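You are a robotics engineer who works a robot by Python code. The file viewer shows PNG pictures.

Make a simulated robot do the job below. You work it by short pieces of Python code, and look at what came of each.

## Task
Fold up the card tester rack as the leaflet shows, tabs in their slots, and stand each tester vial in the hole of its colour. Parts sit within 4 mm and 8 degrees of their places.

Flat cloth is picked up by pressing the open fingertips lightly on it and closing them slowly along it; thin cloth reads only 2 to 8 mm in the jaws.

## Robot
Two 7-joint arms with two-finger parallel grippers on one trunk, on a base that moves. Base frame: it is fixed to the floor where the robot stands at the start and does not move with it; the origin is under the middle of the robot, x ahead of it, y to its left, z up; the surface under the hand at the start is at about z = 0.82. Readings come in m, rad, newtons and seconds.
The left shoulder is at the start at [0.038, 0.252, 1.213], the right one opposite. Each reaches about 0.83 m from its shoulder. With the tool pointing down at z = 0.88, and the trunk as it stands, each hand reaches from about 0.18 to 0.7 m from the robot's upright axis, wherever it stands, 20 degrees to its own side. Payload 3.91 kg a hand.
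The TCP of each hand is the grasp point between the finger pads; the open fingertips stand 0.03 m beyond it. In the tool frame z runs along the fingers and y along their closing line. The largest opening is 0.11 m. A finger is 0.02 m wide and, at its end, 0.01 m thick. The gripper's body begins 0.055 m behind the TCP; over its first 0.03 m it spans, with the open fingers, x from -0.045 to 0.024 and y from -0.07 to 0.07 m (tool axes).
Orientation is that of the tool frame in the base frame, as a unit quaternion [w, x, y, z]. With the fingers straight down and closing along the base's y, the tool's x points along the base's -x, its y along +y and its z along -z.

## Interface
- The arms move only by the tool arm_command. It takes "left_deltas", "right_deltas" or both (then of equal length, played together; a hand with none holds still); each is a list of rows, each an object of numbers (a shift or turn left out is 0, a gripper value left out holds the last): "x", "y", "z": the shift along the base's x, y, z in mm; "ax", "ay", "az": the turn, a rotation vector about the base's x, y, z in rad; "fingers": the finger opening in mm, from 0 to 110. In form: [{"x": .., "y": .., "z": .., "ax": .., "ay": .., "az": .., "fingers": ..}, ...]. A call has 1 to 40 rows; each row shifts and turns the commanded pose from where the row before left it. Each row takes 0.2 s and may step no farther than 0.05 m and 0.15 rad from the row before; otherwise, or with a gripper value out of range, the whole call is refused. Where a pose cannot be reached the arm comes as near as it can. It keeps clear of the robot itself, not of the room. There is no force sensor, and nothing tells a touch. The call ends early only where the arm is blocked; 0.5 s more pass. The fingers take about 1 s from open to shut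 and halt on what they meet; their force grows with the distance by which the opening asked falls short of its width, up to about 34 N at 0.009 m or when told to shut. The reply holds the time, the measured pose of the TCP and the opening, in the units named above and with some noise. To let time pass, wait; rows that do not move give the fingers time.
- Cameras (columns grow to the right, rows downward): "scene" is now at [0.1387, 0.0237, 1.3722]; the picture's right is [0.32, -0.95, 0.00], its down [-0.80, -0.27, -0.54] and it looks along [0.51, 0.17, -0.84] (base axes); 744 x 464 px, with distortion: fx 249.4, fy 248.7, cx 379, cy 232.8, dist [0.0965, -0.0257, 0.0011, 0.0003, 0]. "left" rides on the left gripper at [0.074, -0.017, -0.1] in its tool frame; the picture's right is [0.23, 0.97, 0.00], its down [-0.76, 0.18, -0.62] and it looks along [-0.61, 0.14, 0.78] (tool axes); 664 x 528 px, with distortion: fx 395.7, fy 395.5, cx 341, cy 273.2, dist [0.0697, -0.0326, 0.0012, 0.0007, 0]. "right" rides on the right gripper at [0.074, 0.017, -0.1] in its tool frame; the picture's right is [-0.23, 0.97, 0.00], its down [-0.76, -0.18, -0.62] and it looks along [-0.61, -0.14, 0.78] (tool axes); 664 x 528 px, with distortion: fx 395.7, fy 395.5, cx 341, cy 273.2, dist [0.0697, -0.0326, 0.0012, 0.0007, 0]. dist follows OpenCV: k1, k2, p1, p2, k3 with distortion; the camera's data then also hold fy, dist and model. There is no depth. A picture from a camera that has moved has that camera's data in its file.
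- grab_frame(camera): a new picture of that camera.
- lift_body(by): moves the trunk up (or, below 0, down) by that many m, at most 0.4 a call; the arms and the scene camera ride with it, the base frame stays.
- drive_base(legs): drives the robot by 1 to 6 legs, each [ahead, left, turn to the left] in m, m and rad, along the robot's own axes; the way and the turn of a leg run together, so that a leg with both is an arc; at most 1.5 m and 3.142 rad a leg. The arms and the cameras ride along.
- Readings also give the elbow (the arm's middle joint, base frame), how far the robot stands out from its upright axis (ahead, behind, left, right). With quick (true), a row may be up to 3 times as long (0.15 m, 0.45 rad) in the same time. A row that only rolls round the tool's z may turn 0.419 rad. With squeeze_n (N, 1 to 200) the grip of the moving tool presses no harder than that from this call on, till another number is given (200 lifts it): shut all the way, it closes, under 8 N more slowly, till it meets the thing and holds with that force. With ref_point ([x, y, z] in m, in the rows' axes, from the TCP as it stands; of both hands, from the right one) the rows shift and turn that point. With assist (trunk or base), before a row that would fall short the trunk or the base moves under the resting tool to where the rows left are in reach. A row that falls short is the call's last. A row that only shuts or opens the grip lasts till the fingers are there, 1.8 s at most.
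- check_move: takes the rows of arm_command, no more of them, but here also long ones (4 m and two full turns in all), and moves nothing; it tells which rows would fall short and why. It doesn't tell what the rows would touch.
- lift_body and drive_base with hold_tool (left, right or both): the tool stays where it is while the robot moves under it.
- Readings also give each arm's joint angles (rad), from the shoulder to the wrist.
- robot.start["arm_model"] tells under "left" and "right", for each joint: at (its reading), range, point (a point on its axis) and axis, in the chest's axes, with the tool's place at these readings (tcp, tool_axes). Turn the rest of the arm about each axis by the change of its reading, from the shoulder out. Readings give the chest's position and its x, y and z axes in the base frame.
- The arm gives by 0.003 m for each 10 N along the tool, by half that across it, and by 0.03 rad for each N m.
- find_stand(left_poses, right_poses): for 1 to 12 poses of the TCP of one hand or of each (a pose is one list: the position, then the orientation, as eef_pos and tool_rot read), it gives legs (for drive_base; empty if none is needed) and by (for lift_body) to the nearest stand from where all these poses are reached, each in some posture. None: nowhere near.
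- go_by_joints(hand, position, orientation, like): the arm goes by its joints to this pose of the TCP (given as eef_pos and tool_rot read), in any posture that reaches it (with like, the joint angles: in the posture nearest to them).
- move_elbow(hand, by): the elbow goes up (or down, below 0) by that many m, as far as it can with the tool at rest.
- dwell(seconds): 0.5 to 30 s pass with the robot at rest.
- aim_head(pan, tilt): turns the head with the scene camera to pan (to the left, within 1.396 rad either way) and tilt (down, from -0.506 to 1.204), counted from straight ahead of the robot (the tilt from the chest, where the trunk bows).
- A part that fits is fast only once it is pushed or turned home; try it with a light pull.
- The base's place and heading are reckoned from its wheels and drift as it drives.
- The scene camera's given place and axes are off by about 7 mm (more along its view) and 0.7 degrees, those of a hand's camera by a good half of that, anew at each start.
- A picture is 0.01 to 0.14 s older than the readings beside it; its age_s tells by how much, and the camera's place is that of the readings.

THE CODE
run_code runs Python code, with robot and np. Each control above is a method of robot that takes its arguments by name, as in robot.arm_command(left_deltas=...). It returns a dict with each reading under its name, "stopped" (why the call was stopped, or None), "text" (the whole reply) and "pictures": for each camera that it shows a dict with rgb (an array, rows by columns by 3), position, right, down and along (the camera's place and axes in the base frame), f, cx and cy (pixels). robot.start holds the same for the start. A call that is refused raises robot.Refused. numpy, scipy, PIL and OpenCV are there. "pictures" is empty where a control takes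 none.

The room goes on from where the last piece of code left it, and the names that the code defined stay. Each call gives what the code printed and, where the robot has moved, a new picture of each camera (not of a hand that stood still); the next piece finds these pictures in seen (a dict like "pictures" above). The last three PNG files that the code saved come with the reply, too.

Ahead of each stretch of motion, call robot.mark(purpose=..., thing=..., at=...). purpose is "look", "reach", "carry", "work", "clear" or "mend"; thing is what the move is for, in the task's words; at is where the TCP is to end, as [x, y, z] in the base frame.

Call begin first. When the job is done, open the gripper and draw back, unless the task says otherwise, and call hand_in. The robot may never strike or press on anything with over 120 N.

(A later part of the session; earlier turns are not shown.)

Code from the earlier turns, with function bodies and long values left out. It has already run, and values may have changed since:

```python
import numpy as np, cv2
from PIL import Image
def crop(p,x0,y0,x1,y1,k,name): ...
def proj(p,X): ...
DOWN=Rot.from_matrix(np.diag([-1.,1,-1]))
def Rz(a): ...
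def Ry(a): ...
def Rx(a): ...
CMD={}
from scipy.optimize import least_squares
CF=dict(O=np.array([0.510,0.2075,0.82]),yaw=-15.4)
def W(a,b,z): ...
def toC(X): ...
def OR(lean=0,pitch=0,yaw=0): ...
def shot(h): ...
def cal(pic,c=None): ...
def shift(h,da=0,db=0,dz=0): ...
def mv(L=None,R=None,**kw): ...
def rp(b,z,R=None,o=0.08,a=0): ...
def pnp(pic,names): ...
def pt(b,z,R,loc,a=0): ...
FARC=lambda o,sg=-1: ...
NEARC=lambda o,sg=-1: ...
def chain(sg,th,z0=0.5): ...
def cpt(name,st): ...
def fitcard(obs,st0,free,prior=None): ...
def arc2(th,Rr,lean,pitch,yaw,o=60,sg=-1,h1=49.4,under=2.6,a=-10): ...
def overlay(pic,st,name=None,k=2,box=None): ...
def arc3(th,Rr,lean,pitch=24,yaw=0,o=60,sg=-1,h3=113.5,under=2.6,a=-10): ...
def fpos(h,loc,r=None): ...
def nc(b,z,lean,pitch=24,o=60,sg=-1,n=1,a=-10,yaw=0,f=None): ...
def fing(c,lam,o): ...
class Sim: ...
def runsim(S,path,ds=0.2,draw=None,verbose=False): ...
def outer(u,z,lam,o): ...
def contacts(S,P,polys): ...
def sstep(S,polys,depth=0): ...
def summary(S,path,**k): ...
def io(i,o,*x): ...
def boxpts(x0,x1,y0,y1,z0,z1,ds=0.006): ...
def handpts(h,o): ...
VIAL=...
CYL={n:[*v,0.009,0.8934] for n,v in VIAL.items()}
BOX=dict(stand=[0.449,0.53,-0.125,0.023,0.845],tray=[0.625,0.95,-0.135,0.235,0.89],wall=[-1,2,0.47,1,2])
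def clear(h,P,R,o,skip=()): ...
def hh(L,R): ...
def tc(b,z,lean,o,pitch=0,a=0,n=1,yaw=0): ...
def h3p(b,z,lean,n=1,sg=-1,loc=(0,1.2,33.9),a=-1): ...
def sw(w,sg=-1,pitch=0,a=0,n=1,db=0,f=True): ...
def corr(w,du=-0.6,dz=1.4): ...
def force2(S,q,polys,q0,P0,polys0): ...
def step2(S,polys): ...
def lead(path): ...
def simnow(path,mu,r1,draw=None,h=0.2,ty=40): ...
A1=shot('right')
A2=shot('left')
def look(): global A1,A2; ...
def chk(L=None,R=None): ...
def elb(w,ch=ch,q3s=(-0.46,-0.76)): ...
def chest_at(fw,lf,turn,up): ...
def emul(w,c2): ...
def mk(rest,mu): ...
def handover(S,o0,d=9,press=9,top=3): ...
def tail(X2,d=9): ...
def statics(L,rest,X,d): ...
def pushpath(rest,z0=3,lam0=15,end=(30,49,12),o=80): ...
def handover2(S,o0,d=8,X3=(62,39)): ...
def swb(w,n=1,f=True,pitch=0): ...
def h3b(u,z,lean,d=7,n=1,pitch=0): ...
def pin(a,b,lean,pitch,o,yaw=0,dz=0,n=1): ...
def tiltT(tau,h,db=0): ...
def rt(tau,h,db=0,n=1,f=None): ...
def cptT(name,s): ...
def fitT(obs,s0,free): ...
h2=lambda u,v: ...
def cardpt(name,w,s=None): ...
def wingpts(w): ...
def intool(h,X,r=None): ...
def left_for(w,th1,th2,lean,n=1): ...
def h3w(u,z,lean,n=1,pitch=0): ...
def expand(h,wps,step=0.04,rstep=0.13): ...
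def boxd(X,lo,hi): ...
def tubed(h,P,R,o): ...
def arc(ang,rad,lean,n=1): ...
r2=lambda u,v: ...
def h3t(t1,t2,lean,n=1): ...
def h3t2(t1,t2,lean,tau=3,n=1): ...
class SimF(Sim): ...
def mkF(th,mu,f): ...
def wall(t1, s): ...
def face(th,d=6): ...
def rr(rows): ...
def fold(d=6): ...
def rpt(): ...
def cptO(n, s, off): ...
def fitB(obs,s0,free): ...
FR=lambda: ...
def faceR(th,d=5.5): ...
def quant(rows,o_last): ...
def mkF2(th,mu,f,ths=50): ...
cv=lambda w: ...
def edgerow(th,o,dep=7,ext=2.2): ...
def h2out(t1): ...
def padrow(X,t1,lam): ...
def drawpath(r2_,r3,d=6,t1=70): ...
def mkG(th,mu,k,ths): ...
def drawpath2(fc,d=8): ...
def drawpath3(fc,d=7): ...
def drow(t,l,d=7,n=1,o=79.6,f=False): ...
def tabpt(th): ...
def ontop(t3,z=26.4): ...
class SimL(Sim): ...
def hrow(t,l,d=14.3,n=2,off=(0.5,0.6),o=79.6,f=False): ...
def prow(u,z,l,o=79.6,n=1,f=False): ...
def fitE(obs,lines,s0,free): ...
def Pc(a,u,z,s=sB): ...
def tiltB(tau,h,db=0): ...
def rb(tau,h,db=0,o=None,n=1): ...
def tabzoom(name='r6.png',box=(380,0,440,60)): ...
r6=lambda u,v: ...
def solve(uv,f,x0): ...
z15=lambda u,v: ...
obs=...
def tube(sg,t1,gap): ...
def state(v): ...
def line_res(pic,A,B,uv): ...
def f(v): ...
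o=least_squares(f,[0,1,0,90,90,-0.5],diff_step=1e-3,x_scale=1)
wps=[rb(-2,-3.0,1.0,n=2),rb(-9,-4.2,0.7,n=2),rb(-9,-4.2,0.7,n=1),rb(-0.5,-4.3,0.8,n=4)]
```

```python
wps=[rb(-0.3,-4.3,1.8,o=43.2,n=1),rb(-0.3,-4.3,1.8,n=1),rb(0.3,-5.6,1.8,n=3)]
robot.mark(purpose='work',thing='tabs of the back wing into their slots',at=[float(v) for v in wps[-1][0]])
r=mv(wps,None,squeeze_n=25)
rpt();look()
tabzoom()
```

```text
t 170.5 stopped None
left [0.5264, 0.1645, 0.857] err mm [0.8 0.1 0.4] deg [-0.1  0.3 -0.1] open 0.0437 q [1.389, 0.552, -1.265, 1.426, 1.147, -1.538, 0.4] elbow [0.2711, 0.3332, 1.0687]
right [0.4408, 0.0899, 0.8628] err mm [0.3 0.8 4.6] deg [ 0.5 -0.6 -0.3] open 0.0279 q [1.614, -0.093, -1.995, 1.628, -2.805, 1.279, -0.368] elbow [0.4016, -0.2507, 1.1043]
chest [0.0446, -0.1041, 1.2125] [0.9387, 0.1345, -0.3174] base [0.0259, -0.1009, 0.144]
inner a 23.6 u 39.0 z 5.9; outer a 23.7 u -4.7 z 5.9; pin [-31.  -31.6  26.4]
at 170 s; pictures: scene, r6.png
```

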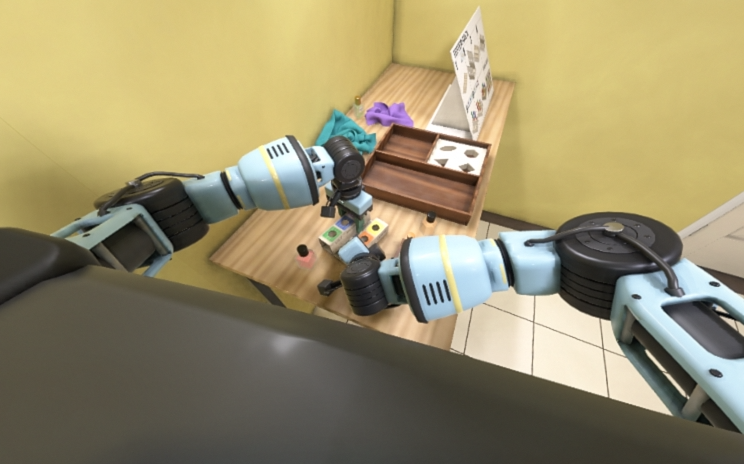

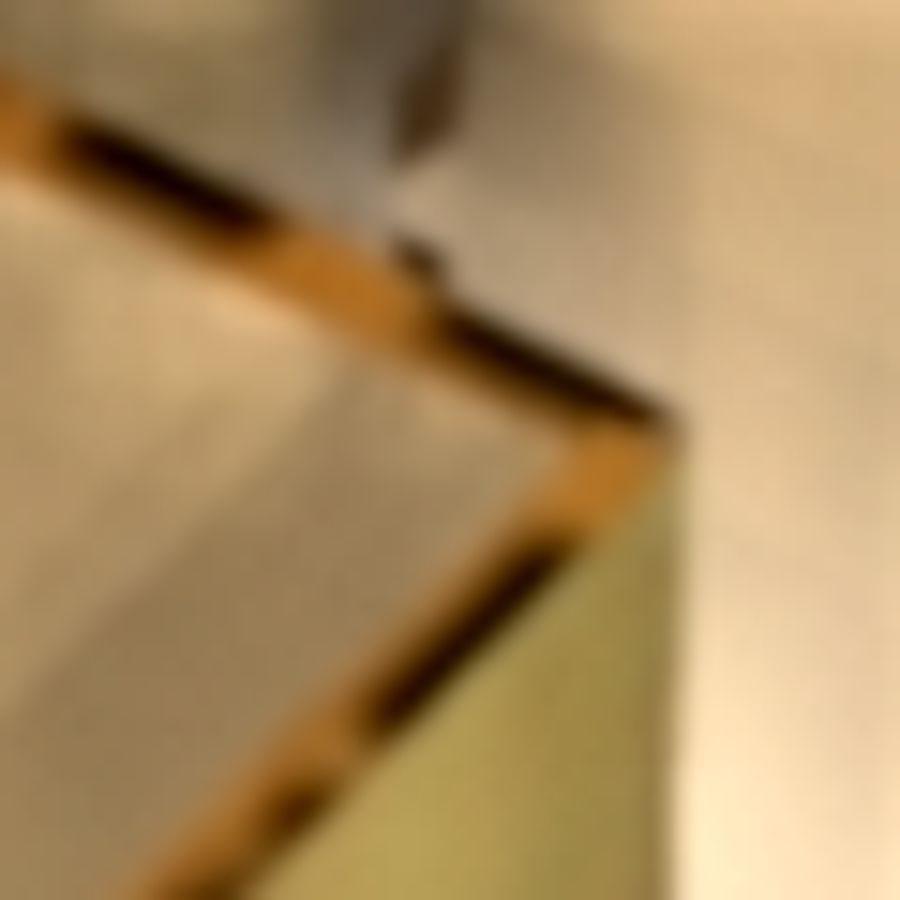

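```python
wps=[rb(0.7,-6.2,1.6,o=38.5,n=1),rb(2,-7.1,1.5,n=2),rb(2.6,-7.8,1.5,o=34,n=1),rb(4.0,-9.6,1.7,n=2),rb(4.0,-9.6,1.7,n=1)]
robot.mark(purpose='work',thing='tabs of the back wing into their slots',at=[float(v) for v in wps[-1][0]])
r=mv(wps,None)
rpt();look()
crop(A1,150,0,664,400,2,'r.png')
tabzoom()
```

```text
t 171.9 stopped None
left [0.5258, 0.164, 0.8546] err mm [1.  2.3 3.4] deg [-1.2  0.5  0.2] open 0.0413 q [1.393, 0.541, -1.283, 1.438, 1.108, -1.55, 0.433] elbow [0.2728, 0.3318, 1.0706]
right [0.4407, 0.09, 0.8627] err mm [0.2 0.9 4.5] deg [ 0.5 -0.7 -0.4] open 0.0279 q [1.614, -0.093, -1.995, 1.628, -2.805, 1.281, -0.367] elbow [0.4016, -0.2507, 1.1043]
chest [0.0442, -0.1037, 1.2126] [0.9389, 0.1345, -0.3169] base [0.0259, -0.1008, 0.146]
inner a 23.3 u 37.1 z 2.5; outer a 23.2 u -4.2 z 4.5; pin [-31.1 -31.5  26.4]
at 172 s; pictures: scene, r.png, r6.png
```

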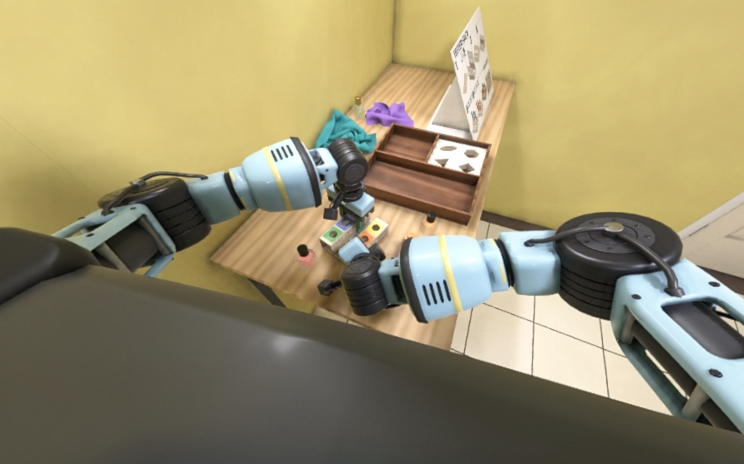

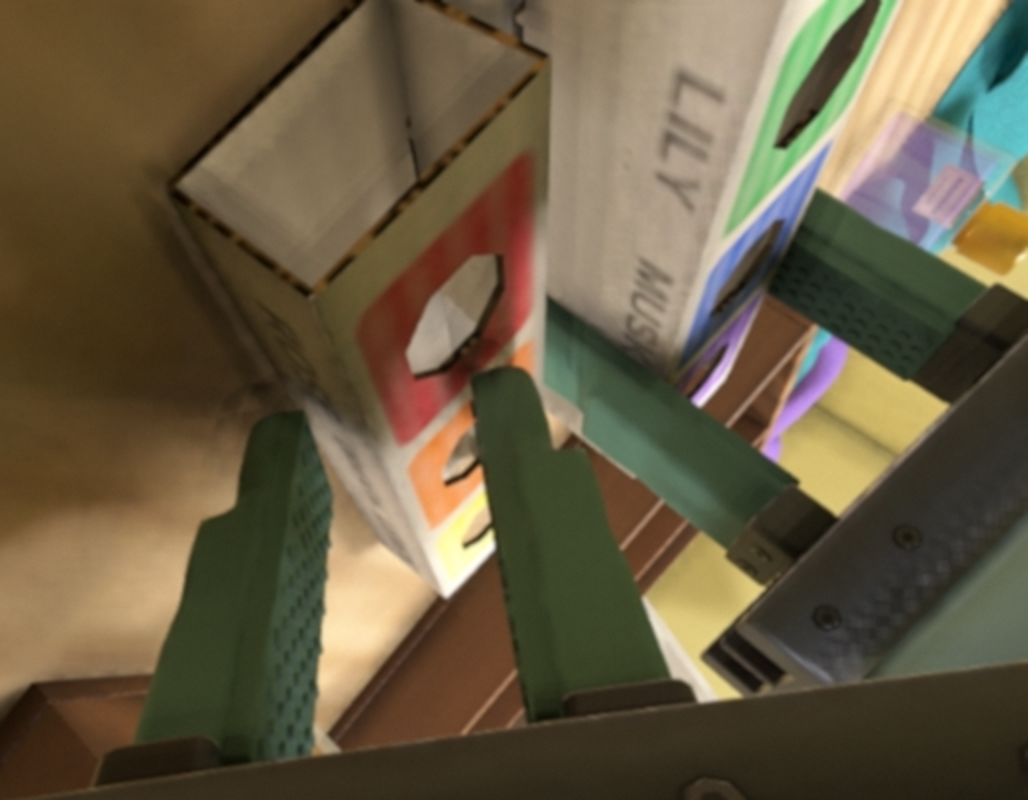

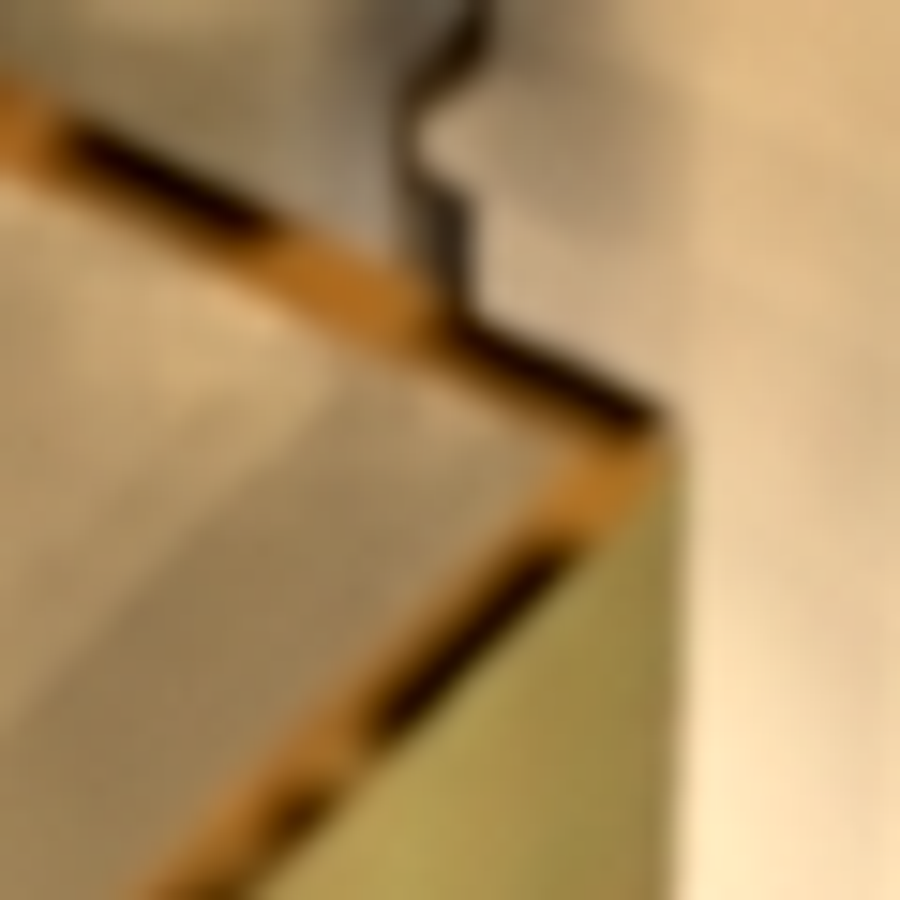

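```python
wps=[rb(3.1,-7.2,2.0,n=1),rb(2.8,-6.2,2.0,o=50,n=1),rb(2.0,-3.0,2.0,n=2)]
robot.mark(purpose='clear',thing='back tube of the rack',at=[float(v) for v in wps[-1][0]])
r=mv(wps,None)
rpt();look()
crop(A2,0,0,664,528,2,'l.png')
crop(A1,150,0,664,400,2,'r.png')
tabzoom()
```

```text
t 173.0 stopped None
left [0.5263, 0.164, 0.8574] err mm [ 1.   0.6 -1.2] deg [0.  0.4 0.1] open 0.0503 q [1.396, 0.543, -1.276, 1.436, 1.121, -1.555, 0.426] elbow [0.2733, 0.3359, 1.0704]
right [0.4407, 0.0899, 0.8628] err mm [0.2 0.8 4.6] deg [ 0.5 -0.6 -0.3] open 0.0278 q [1.616, -0.093, -1.995, 1.63, -2.803, 1.281, -0.368] elbow [0.4016, -0.2507, 1.1043]
chest [0.0448, -0.1039, 1.2125] [0.9387, 0.1344, -0.3176] base [0.0259, -0.1009, 0.144]
inner a 23.7 u 41.9 z 5.5; outer a 23.6 u -8.4 z 7.2; pin [-31.1 -31.6  26.4]
at 173 s; pictures: scene, left, l.png, r.png, r6.png
```

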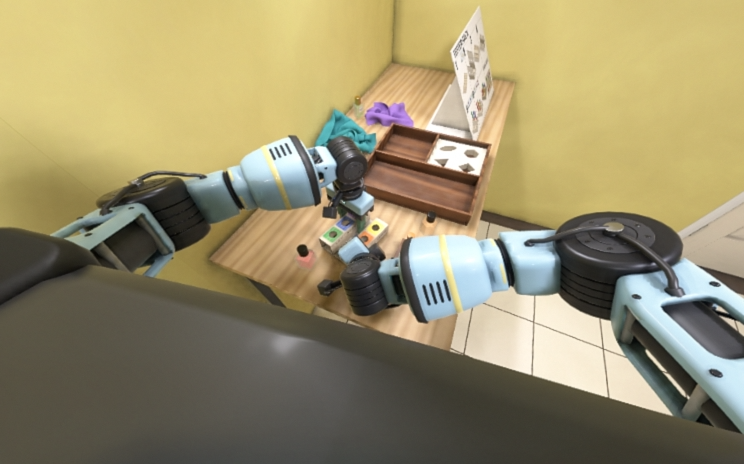

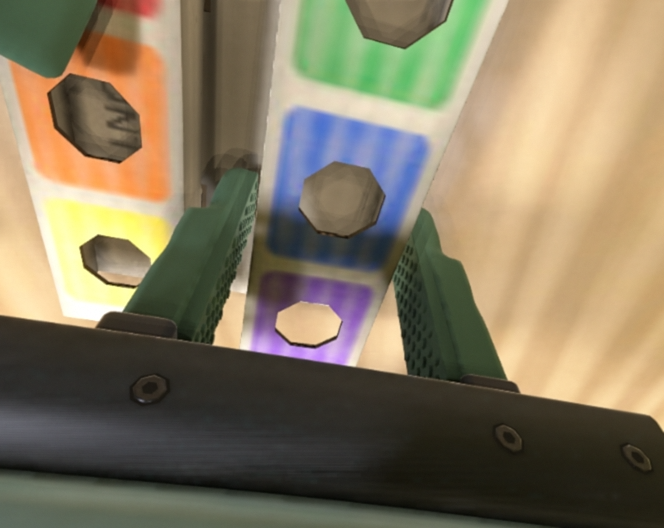

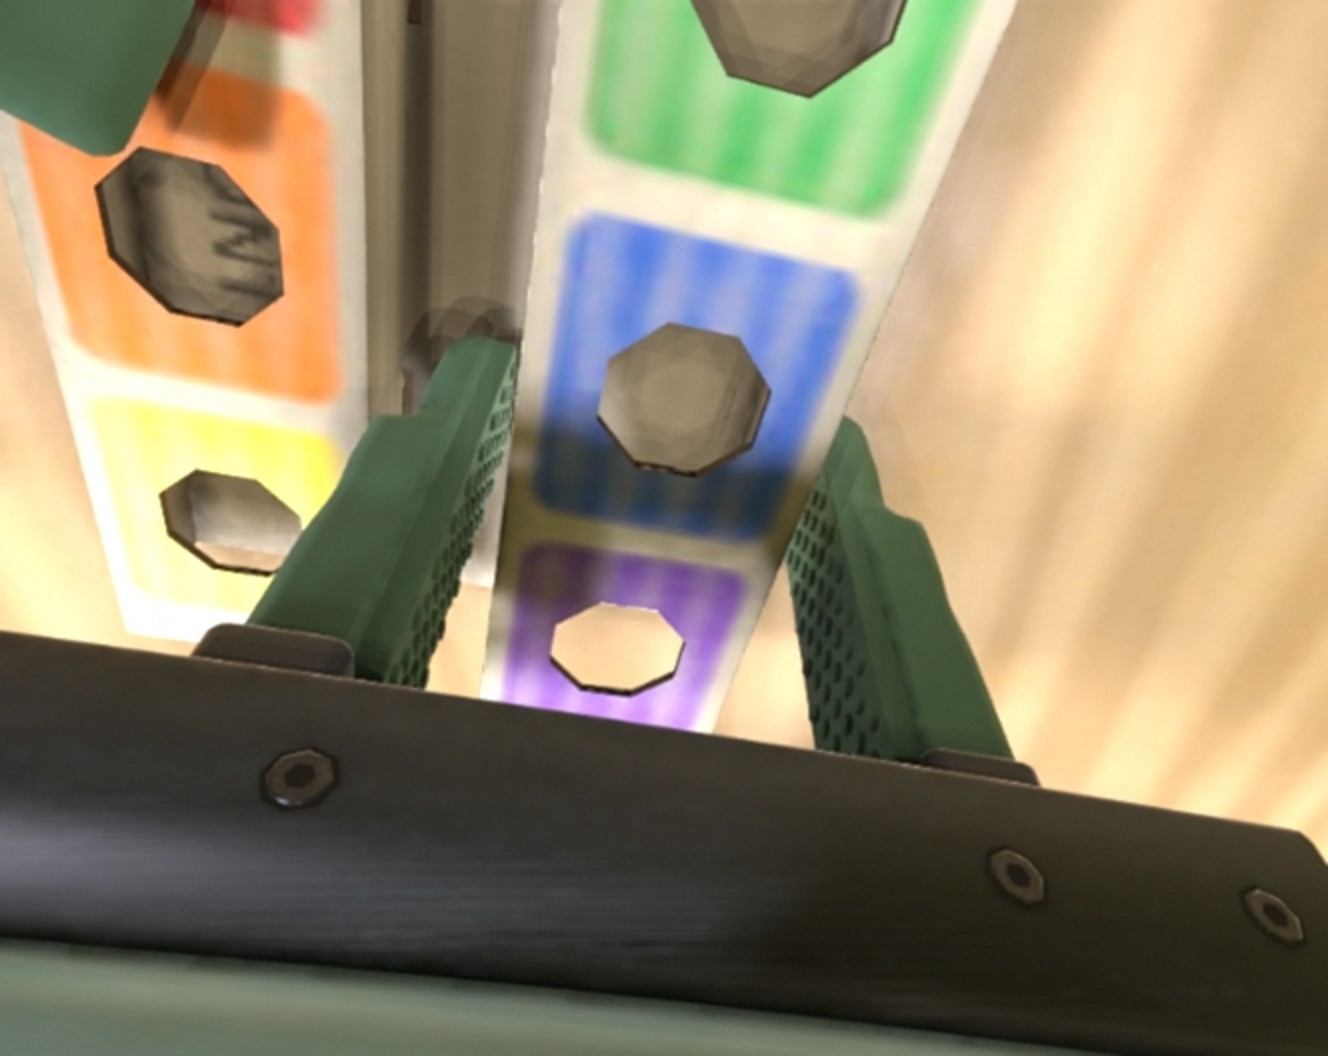

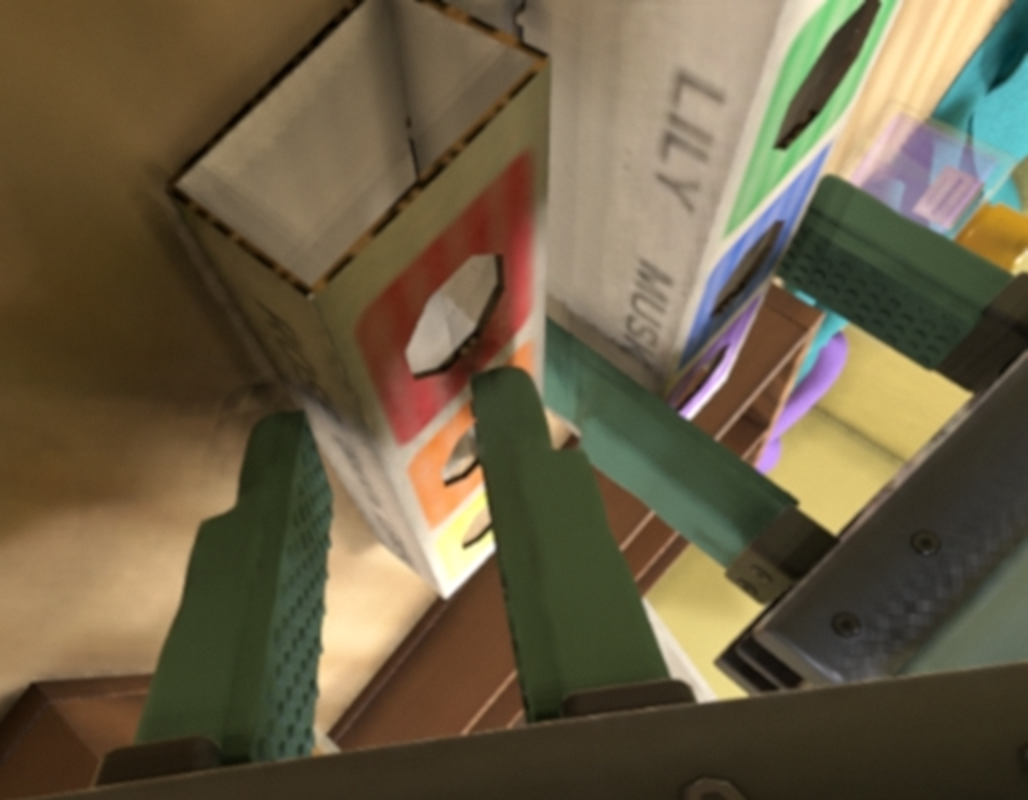

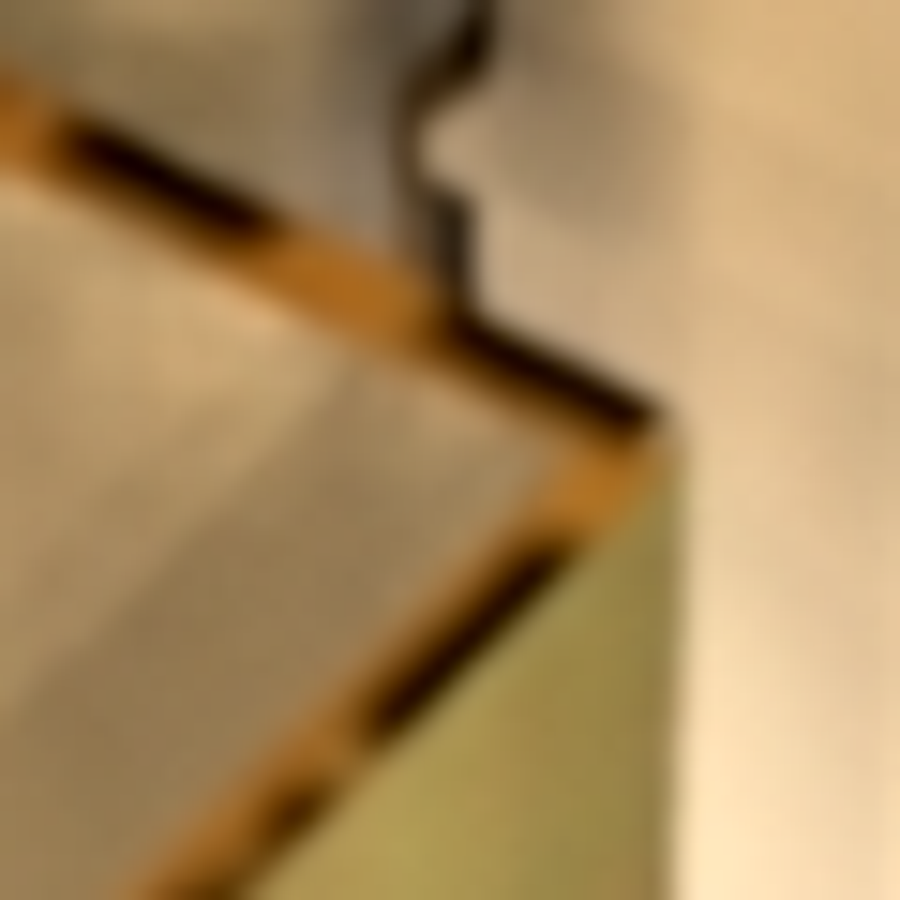

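```python
Rr_=CMD['right'][1]
Rw=[(shift('right',0,0,0.005),Rr_,None,1),(shift('right',0,-0.0015,0.0075),Rr_,None,1),(shift('right',0,-0.0015,0.0075),Rr_,None,3),(shift('right',0,-0.0015,0.0175),Rr_,None,3)]
Lw=[rb(2.5,-2.5,1.3,n=2),rb(2.5,-2.5,1.3,o=37,n=1),rb(2.5,-2.5,1.3,n=2),rb(2.5,7.5,1.3,n=3)]
print(hh((Lw[0][0],Lw[0][1],42),(Rw[1][0],Rr_,27)))
robot.mark(purpose='work',thing='light pull on the tabs of the back wing',at=[float(v) for v in Lw[-1][0]])
r=mv(Lw,Rw,squeeze_n=10)
rpt();look()
crop(A2,0,0,664,528,2,'l.png')
crop(A1,150,0,664,400,2,'r.png')
tabzoom()
```

```text
23
t 176.0 stopped None
left [0.5259, 0.1632, 0.8681] err mm [ 0.9  0.8 -0.8] deg [0.1 0.2 0.1] open 0.0414 q [1.407, 0.546, -1.271, 1.459, 1.119, -1.576, 0.44] elbow [0.2737, 0.3341, 1.0741]
right [0.4394, 0.0876, 0.8761] err mm [-0.7 -0.1  0.4] deg [-0.1 -0.1 -0.5] open 0.0269 q [1.642, -0.08, -1.976, 1.667, -2.768, 1.302, -0.384] elbow [0.4042, -0.2519, 1.1093]
chest [0.0464, -0.1034, 1.2136] [0.9385, 0.1344, -0.3179] base [0.0259, -0.1009, 0.144]
inner a 23.6 u 38.0 z 16.1; outer a 23.5 u -3.3 z 17.9; pin [-31.7 -34.4  39.4]
at 176 s; pictures: scene, right, left, l.png, r.png, r6.png
```

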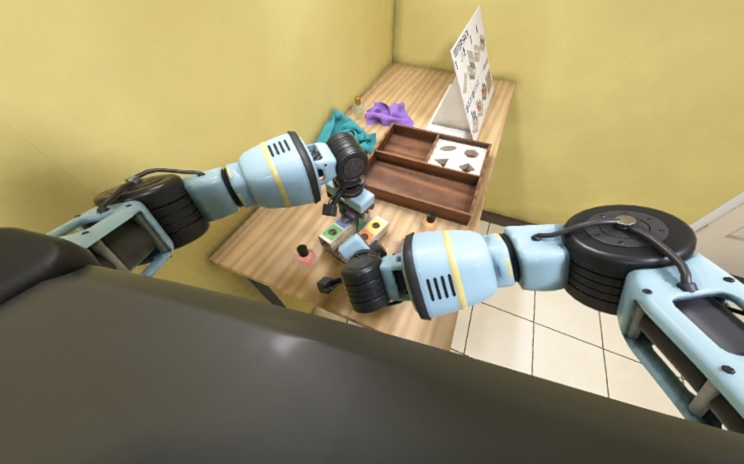

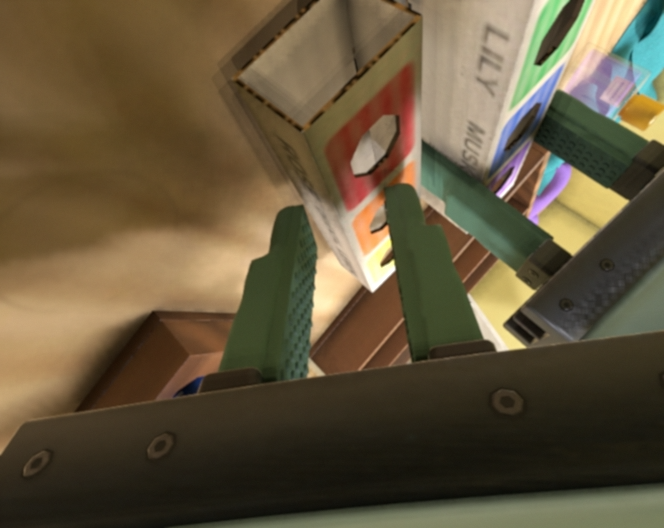

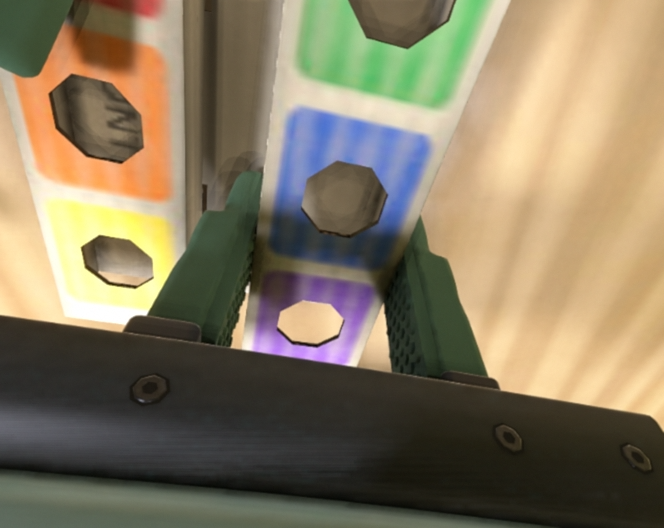

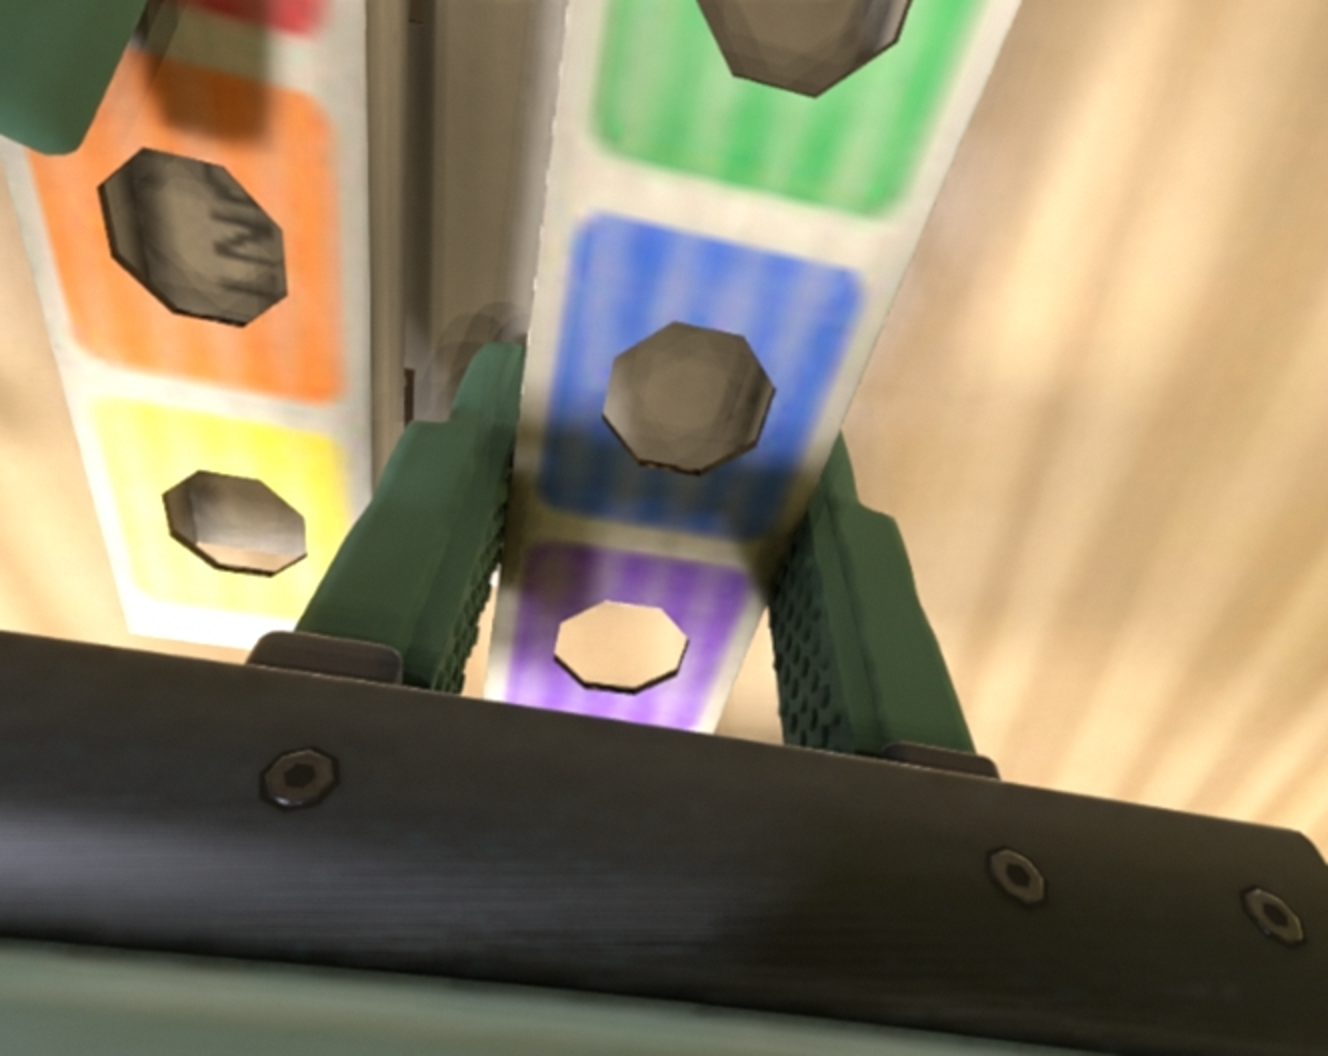

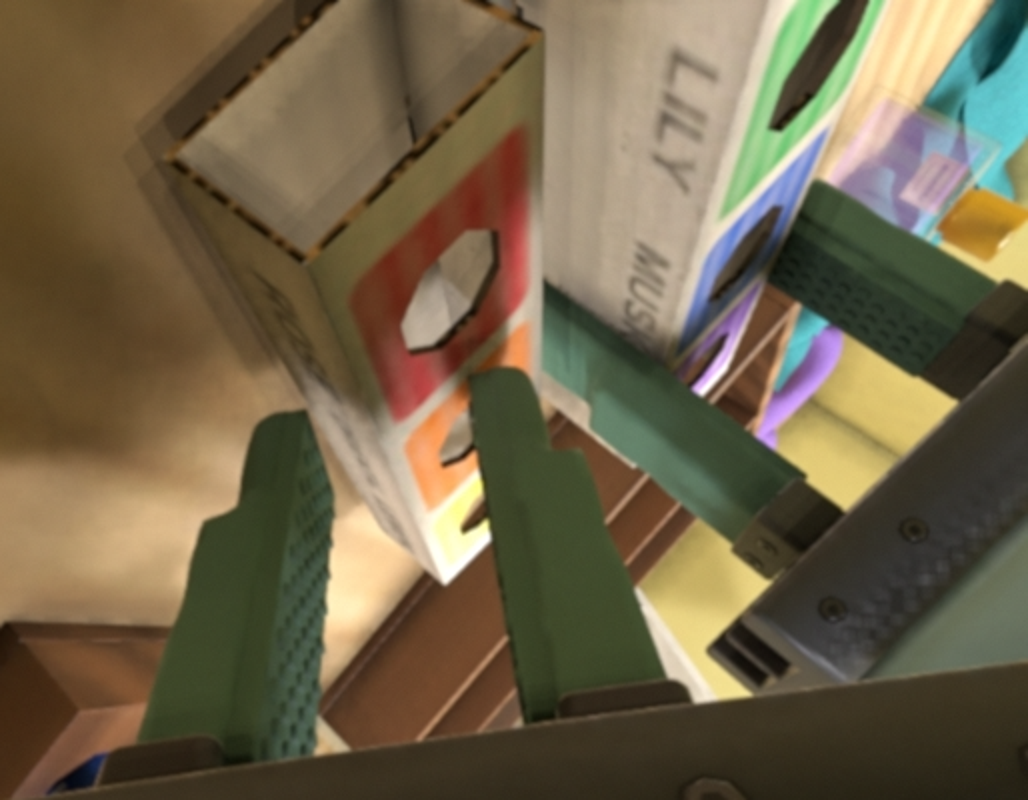

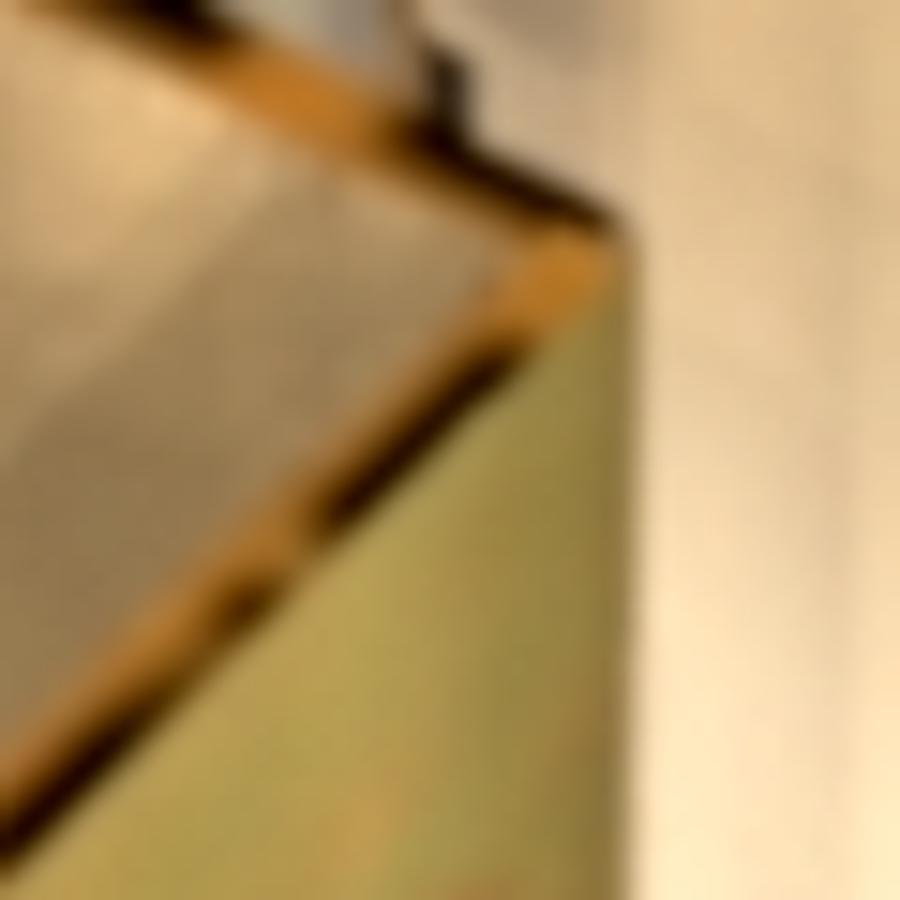

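```python
print(VIAL,CYL,BOX)
print(robot.start['right_eef_pos'],robot.start['right_tool_rot'])
Pr,Rr_=CMD['right'];zt=Rr_.apply([0,0,1])
RP=Rz(8)*Rx(12)*Ry(-15)*DOWN
Rw=[(Pr-zt*0.012+[0,0,0.008],Rr_,None,1),(Pr-zt*0.07+[0,0,0.02],Rr_,None,2),(np.array([0.36,-0.10,0.99]),OR(-25,25,10),None,4),(np.array([0.36,-0.33,1.0]),RP,50,6)]
print([clear('right',w[0],w[1],50) for w in expand('right',Rw)] if True else '')
R0=OR(0)
def vt(xy,zf,o=None,n=None,R=R0):
    w=(np.array([xy[0],xy[1],zf+0.030]),R,o);return w+(n,) if n else w
Lw=[rb(2.5,-1.5,1.3,n=2),rb(2.8,-4.2,1.3,n=2),rb(2.6,-3.2,1.3,o=56,n=1),rb(2.6,-2,1.3,n=1),rb(2,20,1.0,n=1),rb(1,50,0,n=1),vt(W(0.02,0.0,0)[:2],0.905,None,2),vt(W(0.02,-0.045,0)[:2],0.915,40,2)]
print(chk(Lw,Rw))
```

```text
{'blue': [0.469, -0.003], 'red': [0.4665, -0.0516], 'yellow': [0.465, -0.099], 'orange': [0.507, -0.004], 'green': [0.506, -0.052], 'purple': [0.504, -0.101]} {'blue': [0.469, -0.003, 0.009, 0.8934], 'red': [0.4665, -0.0516, 0.009, 0.8934], 'yellow': [0.465, -0.099, 0.009, 0.8934], 'orange': [0.507, -0.004, 0.009, 0.8934], 'green': [0.506, -0.052, 0.009, 0.8934], 'purple': [0.504, -0.101, 0.009, 0.8934], 'pink': [np.float64(0.38285390167738764), np.float64(0.21400828854515966), 0.024, 0.888], 'tan': [0.587, -0.032, 0.022, 0.89], 'lilac': [0.715, 0.3, 0.025, 0.89]} {'stand': [0.449, 0.53, -0.125, 0.023, 0.845], 'tray': [0.625, 0.95, -0.135, 0.235, 0.89], 'wall': [-1, 2, 0.47, 1, 2]}
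[0.5587, -0.1127, 1.0678] [0.001, 0.0, 1.0, -0.001]
['fingers-stand 37', 'fingers-stand 48', 'fingers-blue 63', 'fingers-blue 60', 'fingers-red 72', 'fingers-yellow 85', 'fingers-yellow 101', 'fingers-yellow 113', 'fingers-yellow 122', 'fingers-yellow 138', 'fingers-yellow 161', 'fingers-yellow 189', 'body-table 211']
13 rows: right hand would fall short: row 8, 9, 10, 11, 12, 13 (row 8: joint 4 at its end (1 is at the shoulder); short by 0.03 m and 0.052 rad; the last pose is in reach with the trunk moved by 0.05 m; with assist the robot looks for a place from which the rows are in reach)
at 176 s; pictures: scene
```

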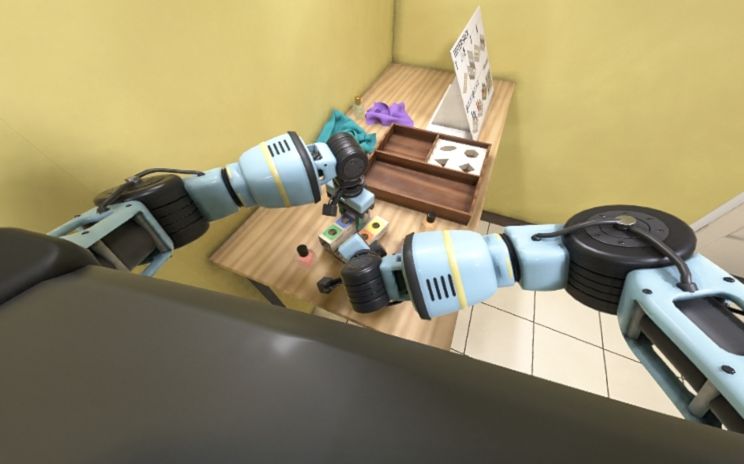

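```python
RP=Rz(8)*Rx(10)*Ry(-8)*DOWN
Rw=[(Pr-zt*0.012+[0,0,0.008],Rr_,None,1),(Pr-zt*0.06+[0.01,0,0.025],Rr_,None,2),(np.array([0.43,-0.09,0.975]),OR(-24,20,10),None,4),(np.array([0.49,-0.33,0.99]),RP,50,6)]
print([clear('right',w[0],w[1],50) for w in expand('right',Rw)])
print(chk(Lw,Rw))
EL=expand('left',Lw);ER=expand('right',Rw)
print(len(EL),len(ER),[hh((EL[min(i,len(EL)-1)][0],EL[min(i,len(EL)-1)][1],56),(ER[min(i,len(ER)-1)][0],ER[min(i,len(ER)-1)][1],40)) for i in range(max(len(EL),len(ER)))])
print([np.round(toC(w[0]+w[1].apply([0,0,0.03]))*1e3).tolist() for w in EL])
```

```text
['fingers-stand 37', 'fingers-stand 46', 'fingers-blue 54', 'fingers-blue 32', 'fingers-red 36', 'fingers-red 43', 'fingers-yellow 46', 'fingers-yellow 61', 'fingers-yellow 72', 'fingers-yellow 91', 'fingers-yellow 122', 'fingers-purple 158', 'fingers-purple 194']
13 rows: every row is in reach
12 13 [28, 28, 37, 54, 85, 119, 155, 193, 211, 224, 233, 244, 279]
[[23.0, 33.0, 13.0], [23.0, 33.0, 8.0], [23.0, 33.0, 7.0], [23.0, 33.0, 5.0], [23.0, 33.0, 7.0], [23.0, 33.0, 8.0], [23.0, 33.0, 30.0], [23.0, 32.0, 60.0], [22.0, 16.0, 72.0], [20.0, 0.0, 83.0], [20.0, -22.0, 88.0], [20.0, -45.0, 93.0]]
at 176 s; pictures: scene
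```

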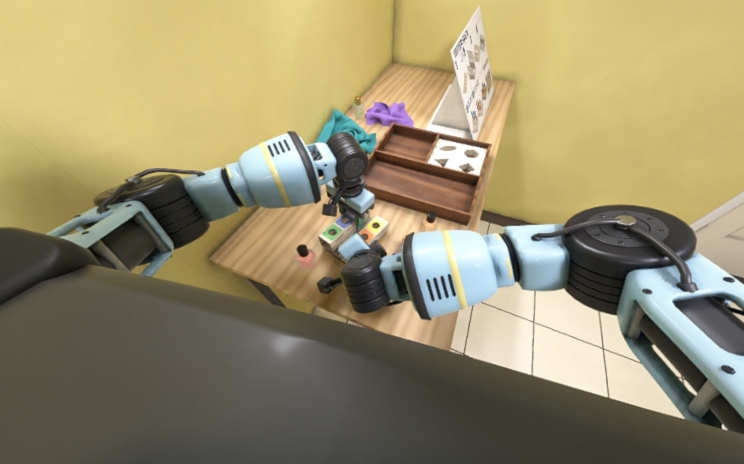

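```python
Lw=[rb(2.5,-1.5,1.3,n=2),rb(2.8,-4.2,1.3,n=2),rb(2.6,-3.2,1.3,o=52,n=1),rb(2.6,-2,1.3,n=1),rb(2,22,1.0,n=1),rb(1,48,0.3,n=1),vt(W(0.023,0.030,0)[:2],0.897,None,1),vt(W(0.021,0.003,0)[:2],0.910,None,1),vt(W(0.02,-0.040,0)[:2],0.917,38,2)]
robot.mark(purpose='clear',thing='card rack',at=[float(v) for v in Lw[-1][0]])
r=mv(Lw,Rw)
A2=shot('left')
def avg(h,n=5):
    q=shot(h);q['rgb']=np.stack([q['rgb'].astype(float)]+[shot(h)['rgb'].astype(float) for i in range(n-1)]).mean(0).round().astype(np.uint8);return q
A2=avg('left')
crop(A2,0,0,664,528,2,'l.png')
S=avg('scene');crop(S,290,170,450,300,7,'s.png')
```

```text
t 179.1 stopped None
left [0.5037, 0.0956, 0.9451] err mm [ 0.9  1.5 -1.9] deg [0.4 0.1 0. ] open 0.04 q [1.484, 0.485, -1.229, 1.627, 1.218, -1.731, 0.637] elbow [0.2932, 0.3176, 1.0974]
right [0.4869, -0.3296, 0.9909] err mm [-3.1  0.4  0.9] deg [ 0.2 -0.2 -0.3] open 0.0502 q [2.229, 1.136, -2.084, 2.114, -1.566, 1.098, -2.18] elbow [0.2986, -0.6201, 1.2474]
chest [0.0441, -0.1028, 1.2144] [0.9404, 0.1347, -0.3123] base [0.0259, -0.1009, 0.146]
at 179 s; pictures: scene, right, left, l.png, s.png
```

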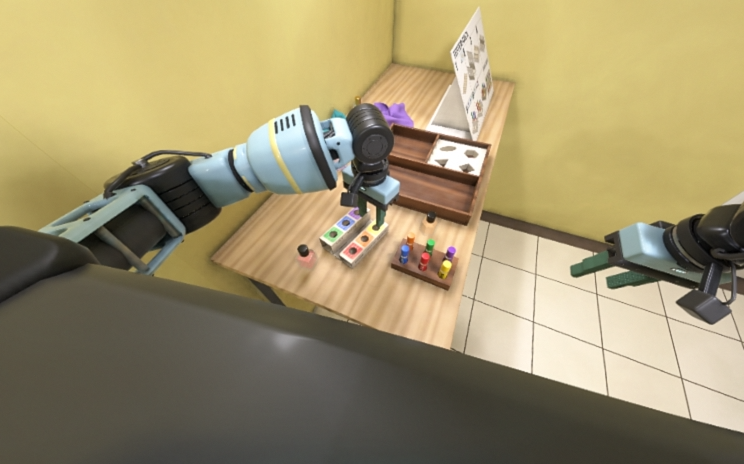

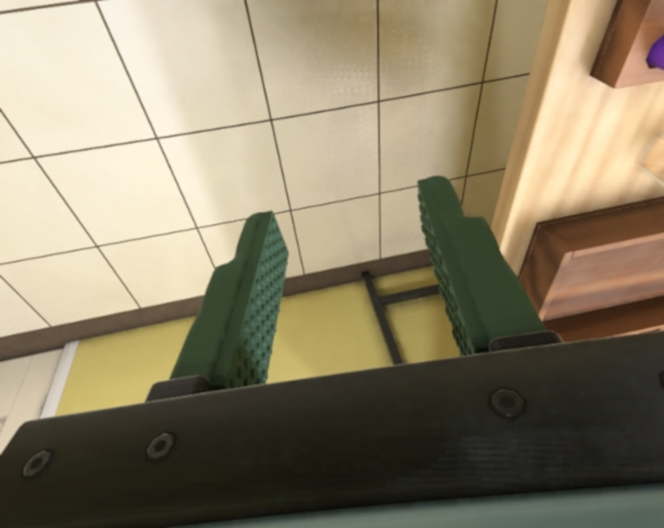

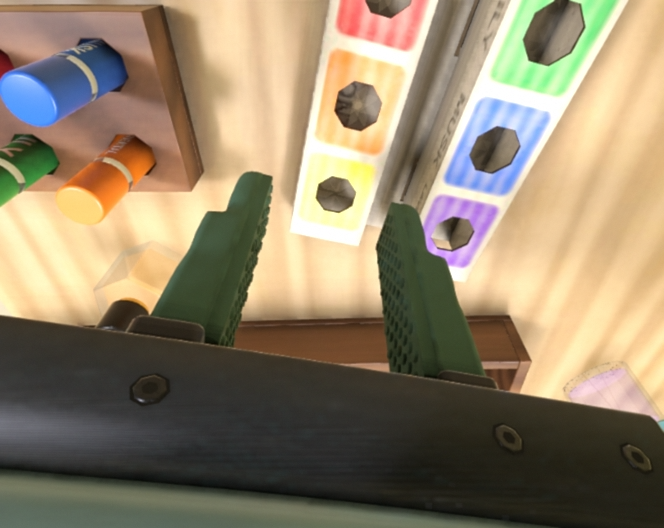

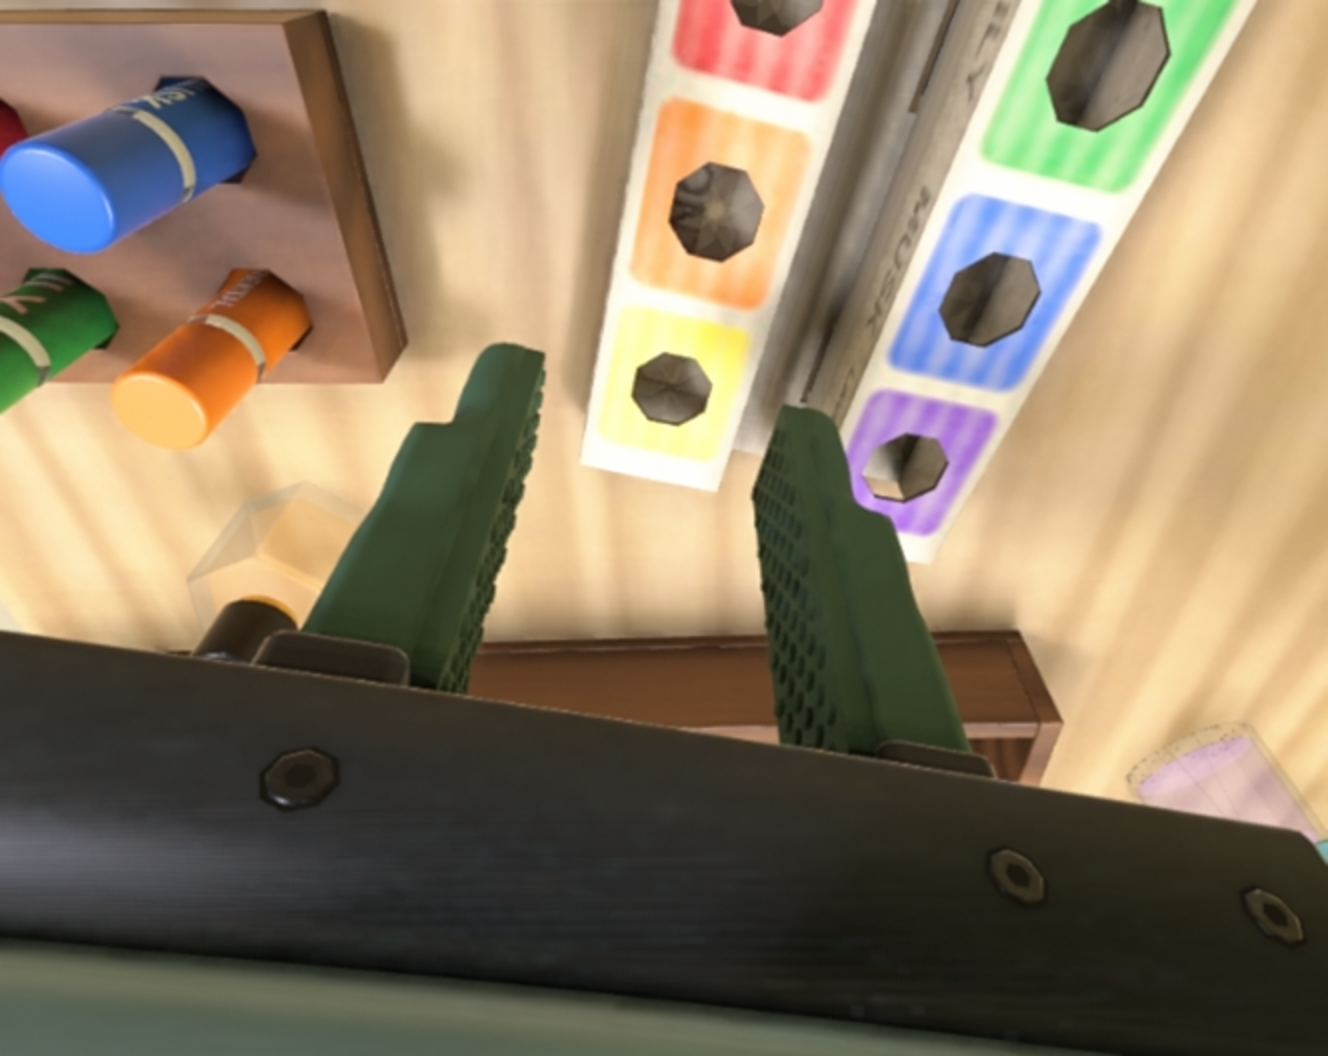

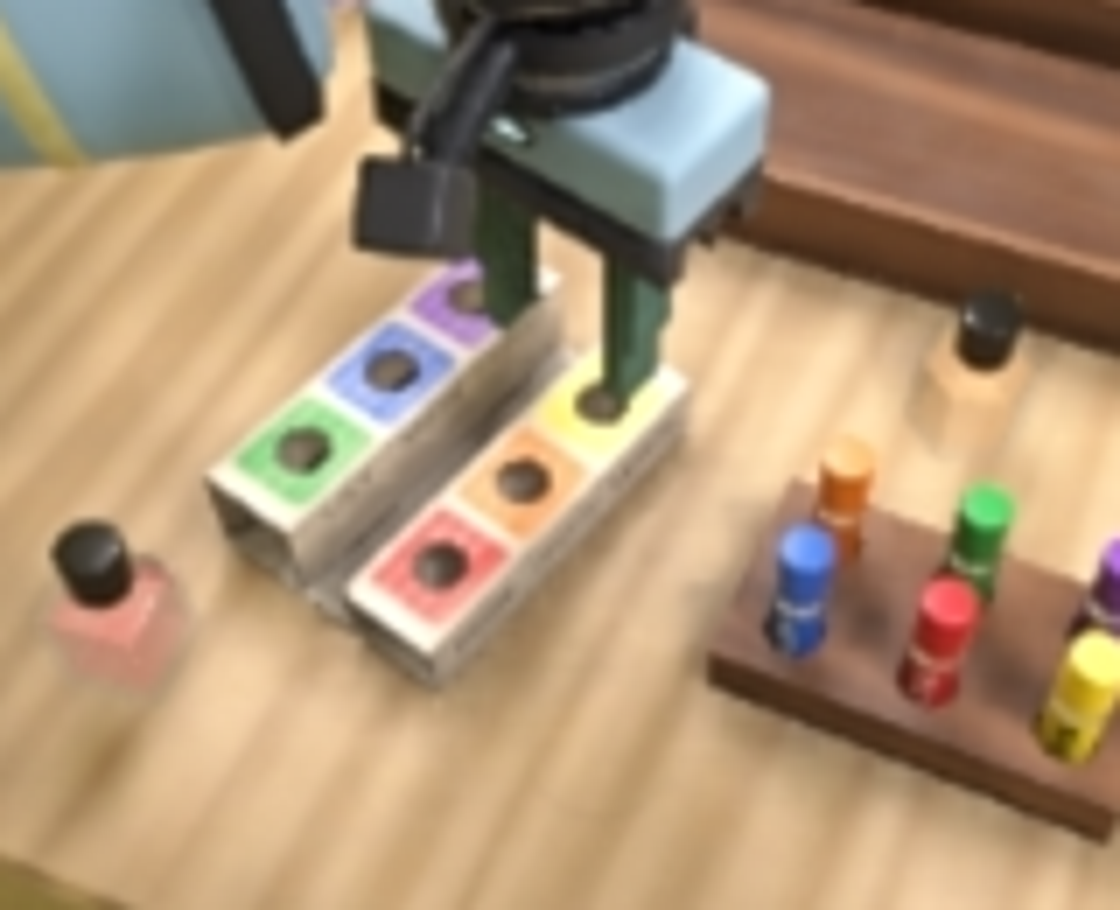

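```python
im=A2['rgb'][0:230,380:500].astype(float);im=np.clip((im-20)*1.35,0,255).astype(np.uint8)
Image.fromarray(im).resize((600,1150),Image.BICUBIC).save('l.png')
from scipy.ndimage import map_coordinates
def rectify(pic,C,z,half=0.02,res=0.0001):
    g=np.arange(-half,half+1e-9,res);Aa,Bb=np.meshgrid(g,g,indexing='ij')
    X=np.array([C[0],C[1],z])+Rz(CF['yaw']).apply(np.c_[Aa.ravel(),Bb.ravel(),0*Aa.ravel()])
    p=proj(cal(pic),X);im=np.stack([map_coordinates(pic['rgb'][...,k].astype(float),[p[:,1],p[:,0]],order=1,cval=0) for k in range(3)],-1).reshape(len(g),len(g),3)
    return im,g
HN={'green':(-45.5,1),'blue':(0,1),'purple':(45.5,1),'red':(-45.5,-1),'orange':(0,-1),'yellow':(45.5,-1)}
ZT={1:0.8216+0.0422,-1:0.8216+0.0262}
H0={n:W(a*1e-3,0.0325 if sg>0 else -0.0315,0)[:2] for n,(a,sg) in HN.items()}
ims=[rectify(A2,H0[n],ZT[HN[n][1]])[0][::-1,::-1] for n in HN]
Image.fromarray(np.vstack([np.hstack(ims[:3]),np.hstack(ims[3:])]).astype(np.uint8)).save('o.png')
```

```text
at 179 s; pictures: l.png, o.png
```

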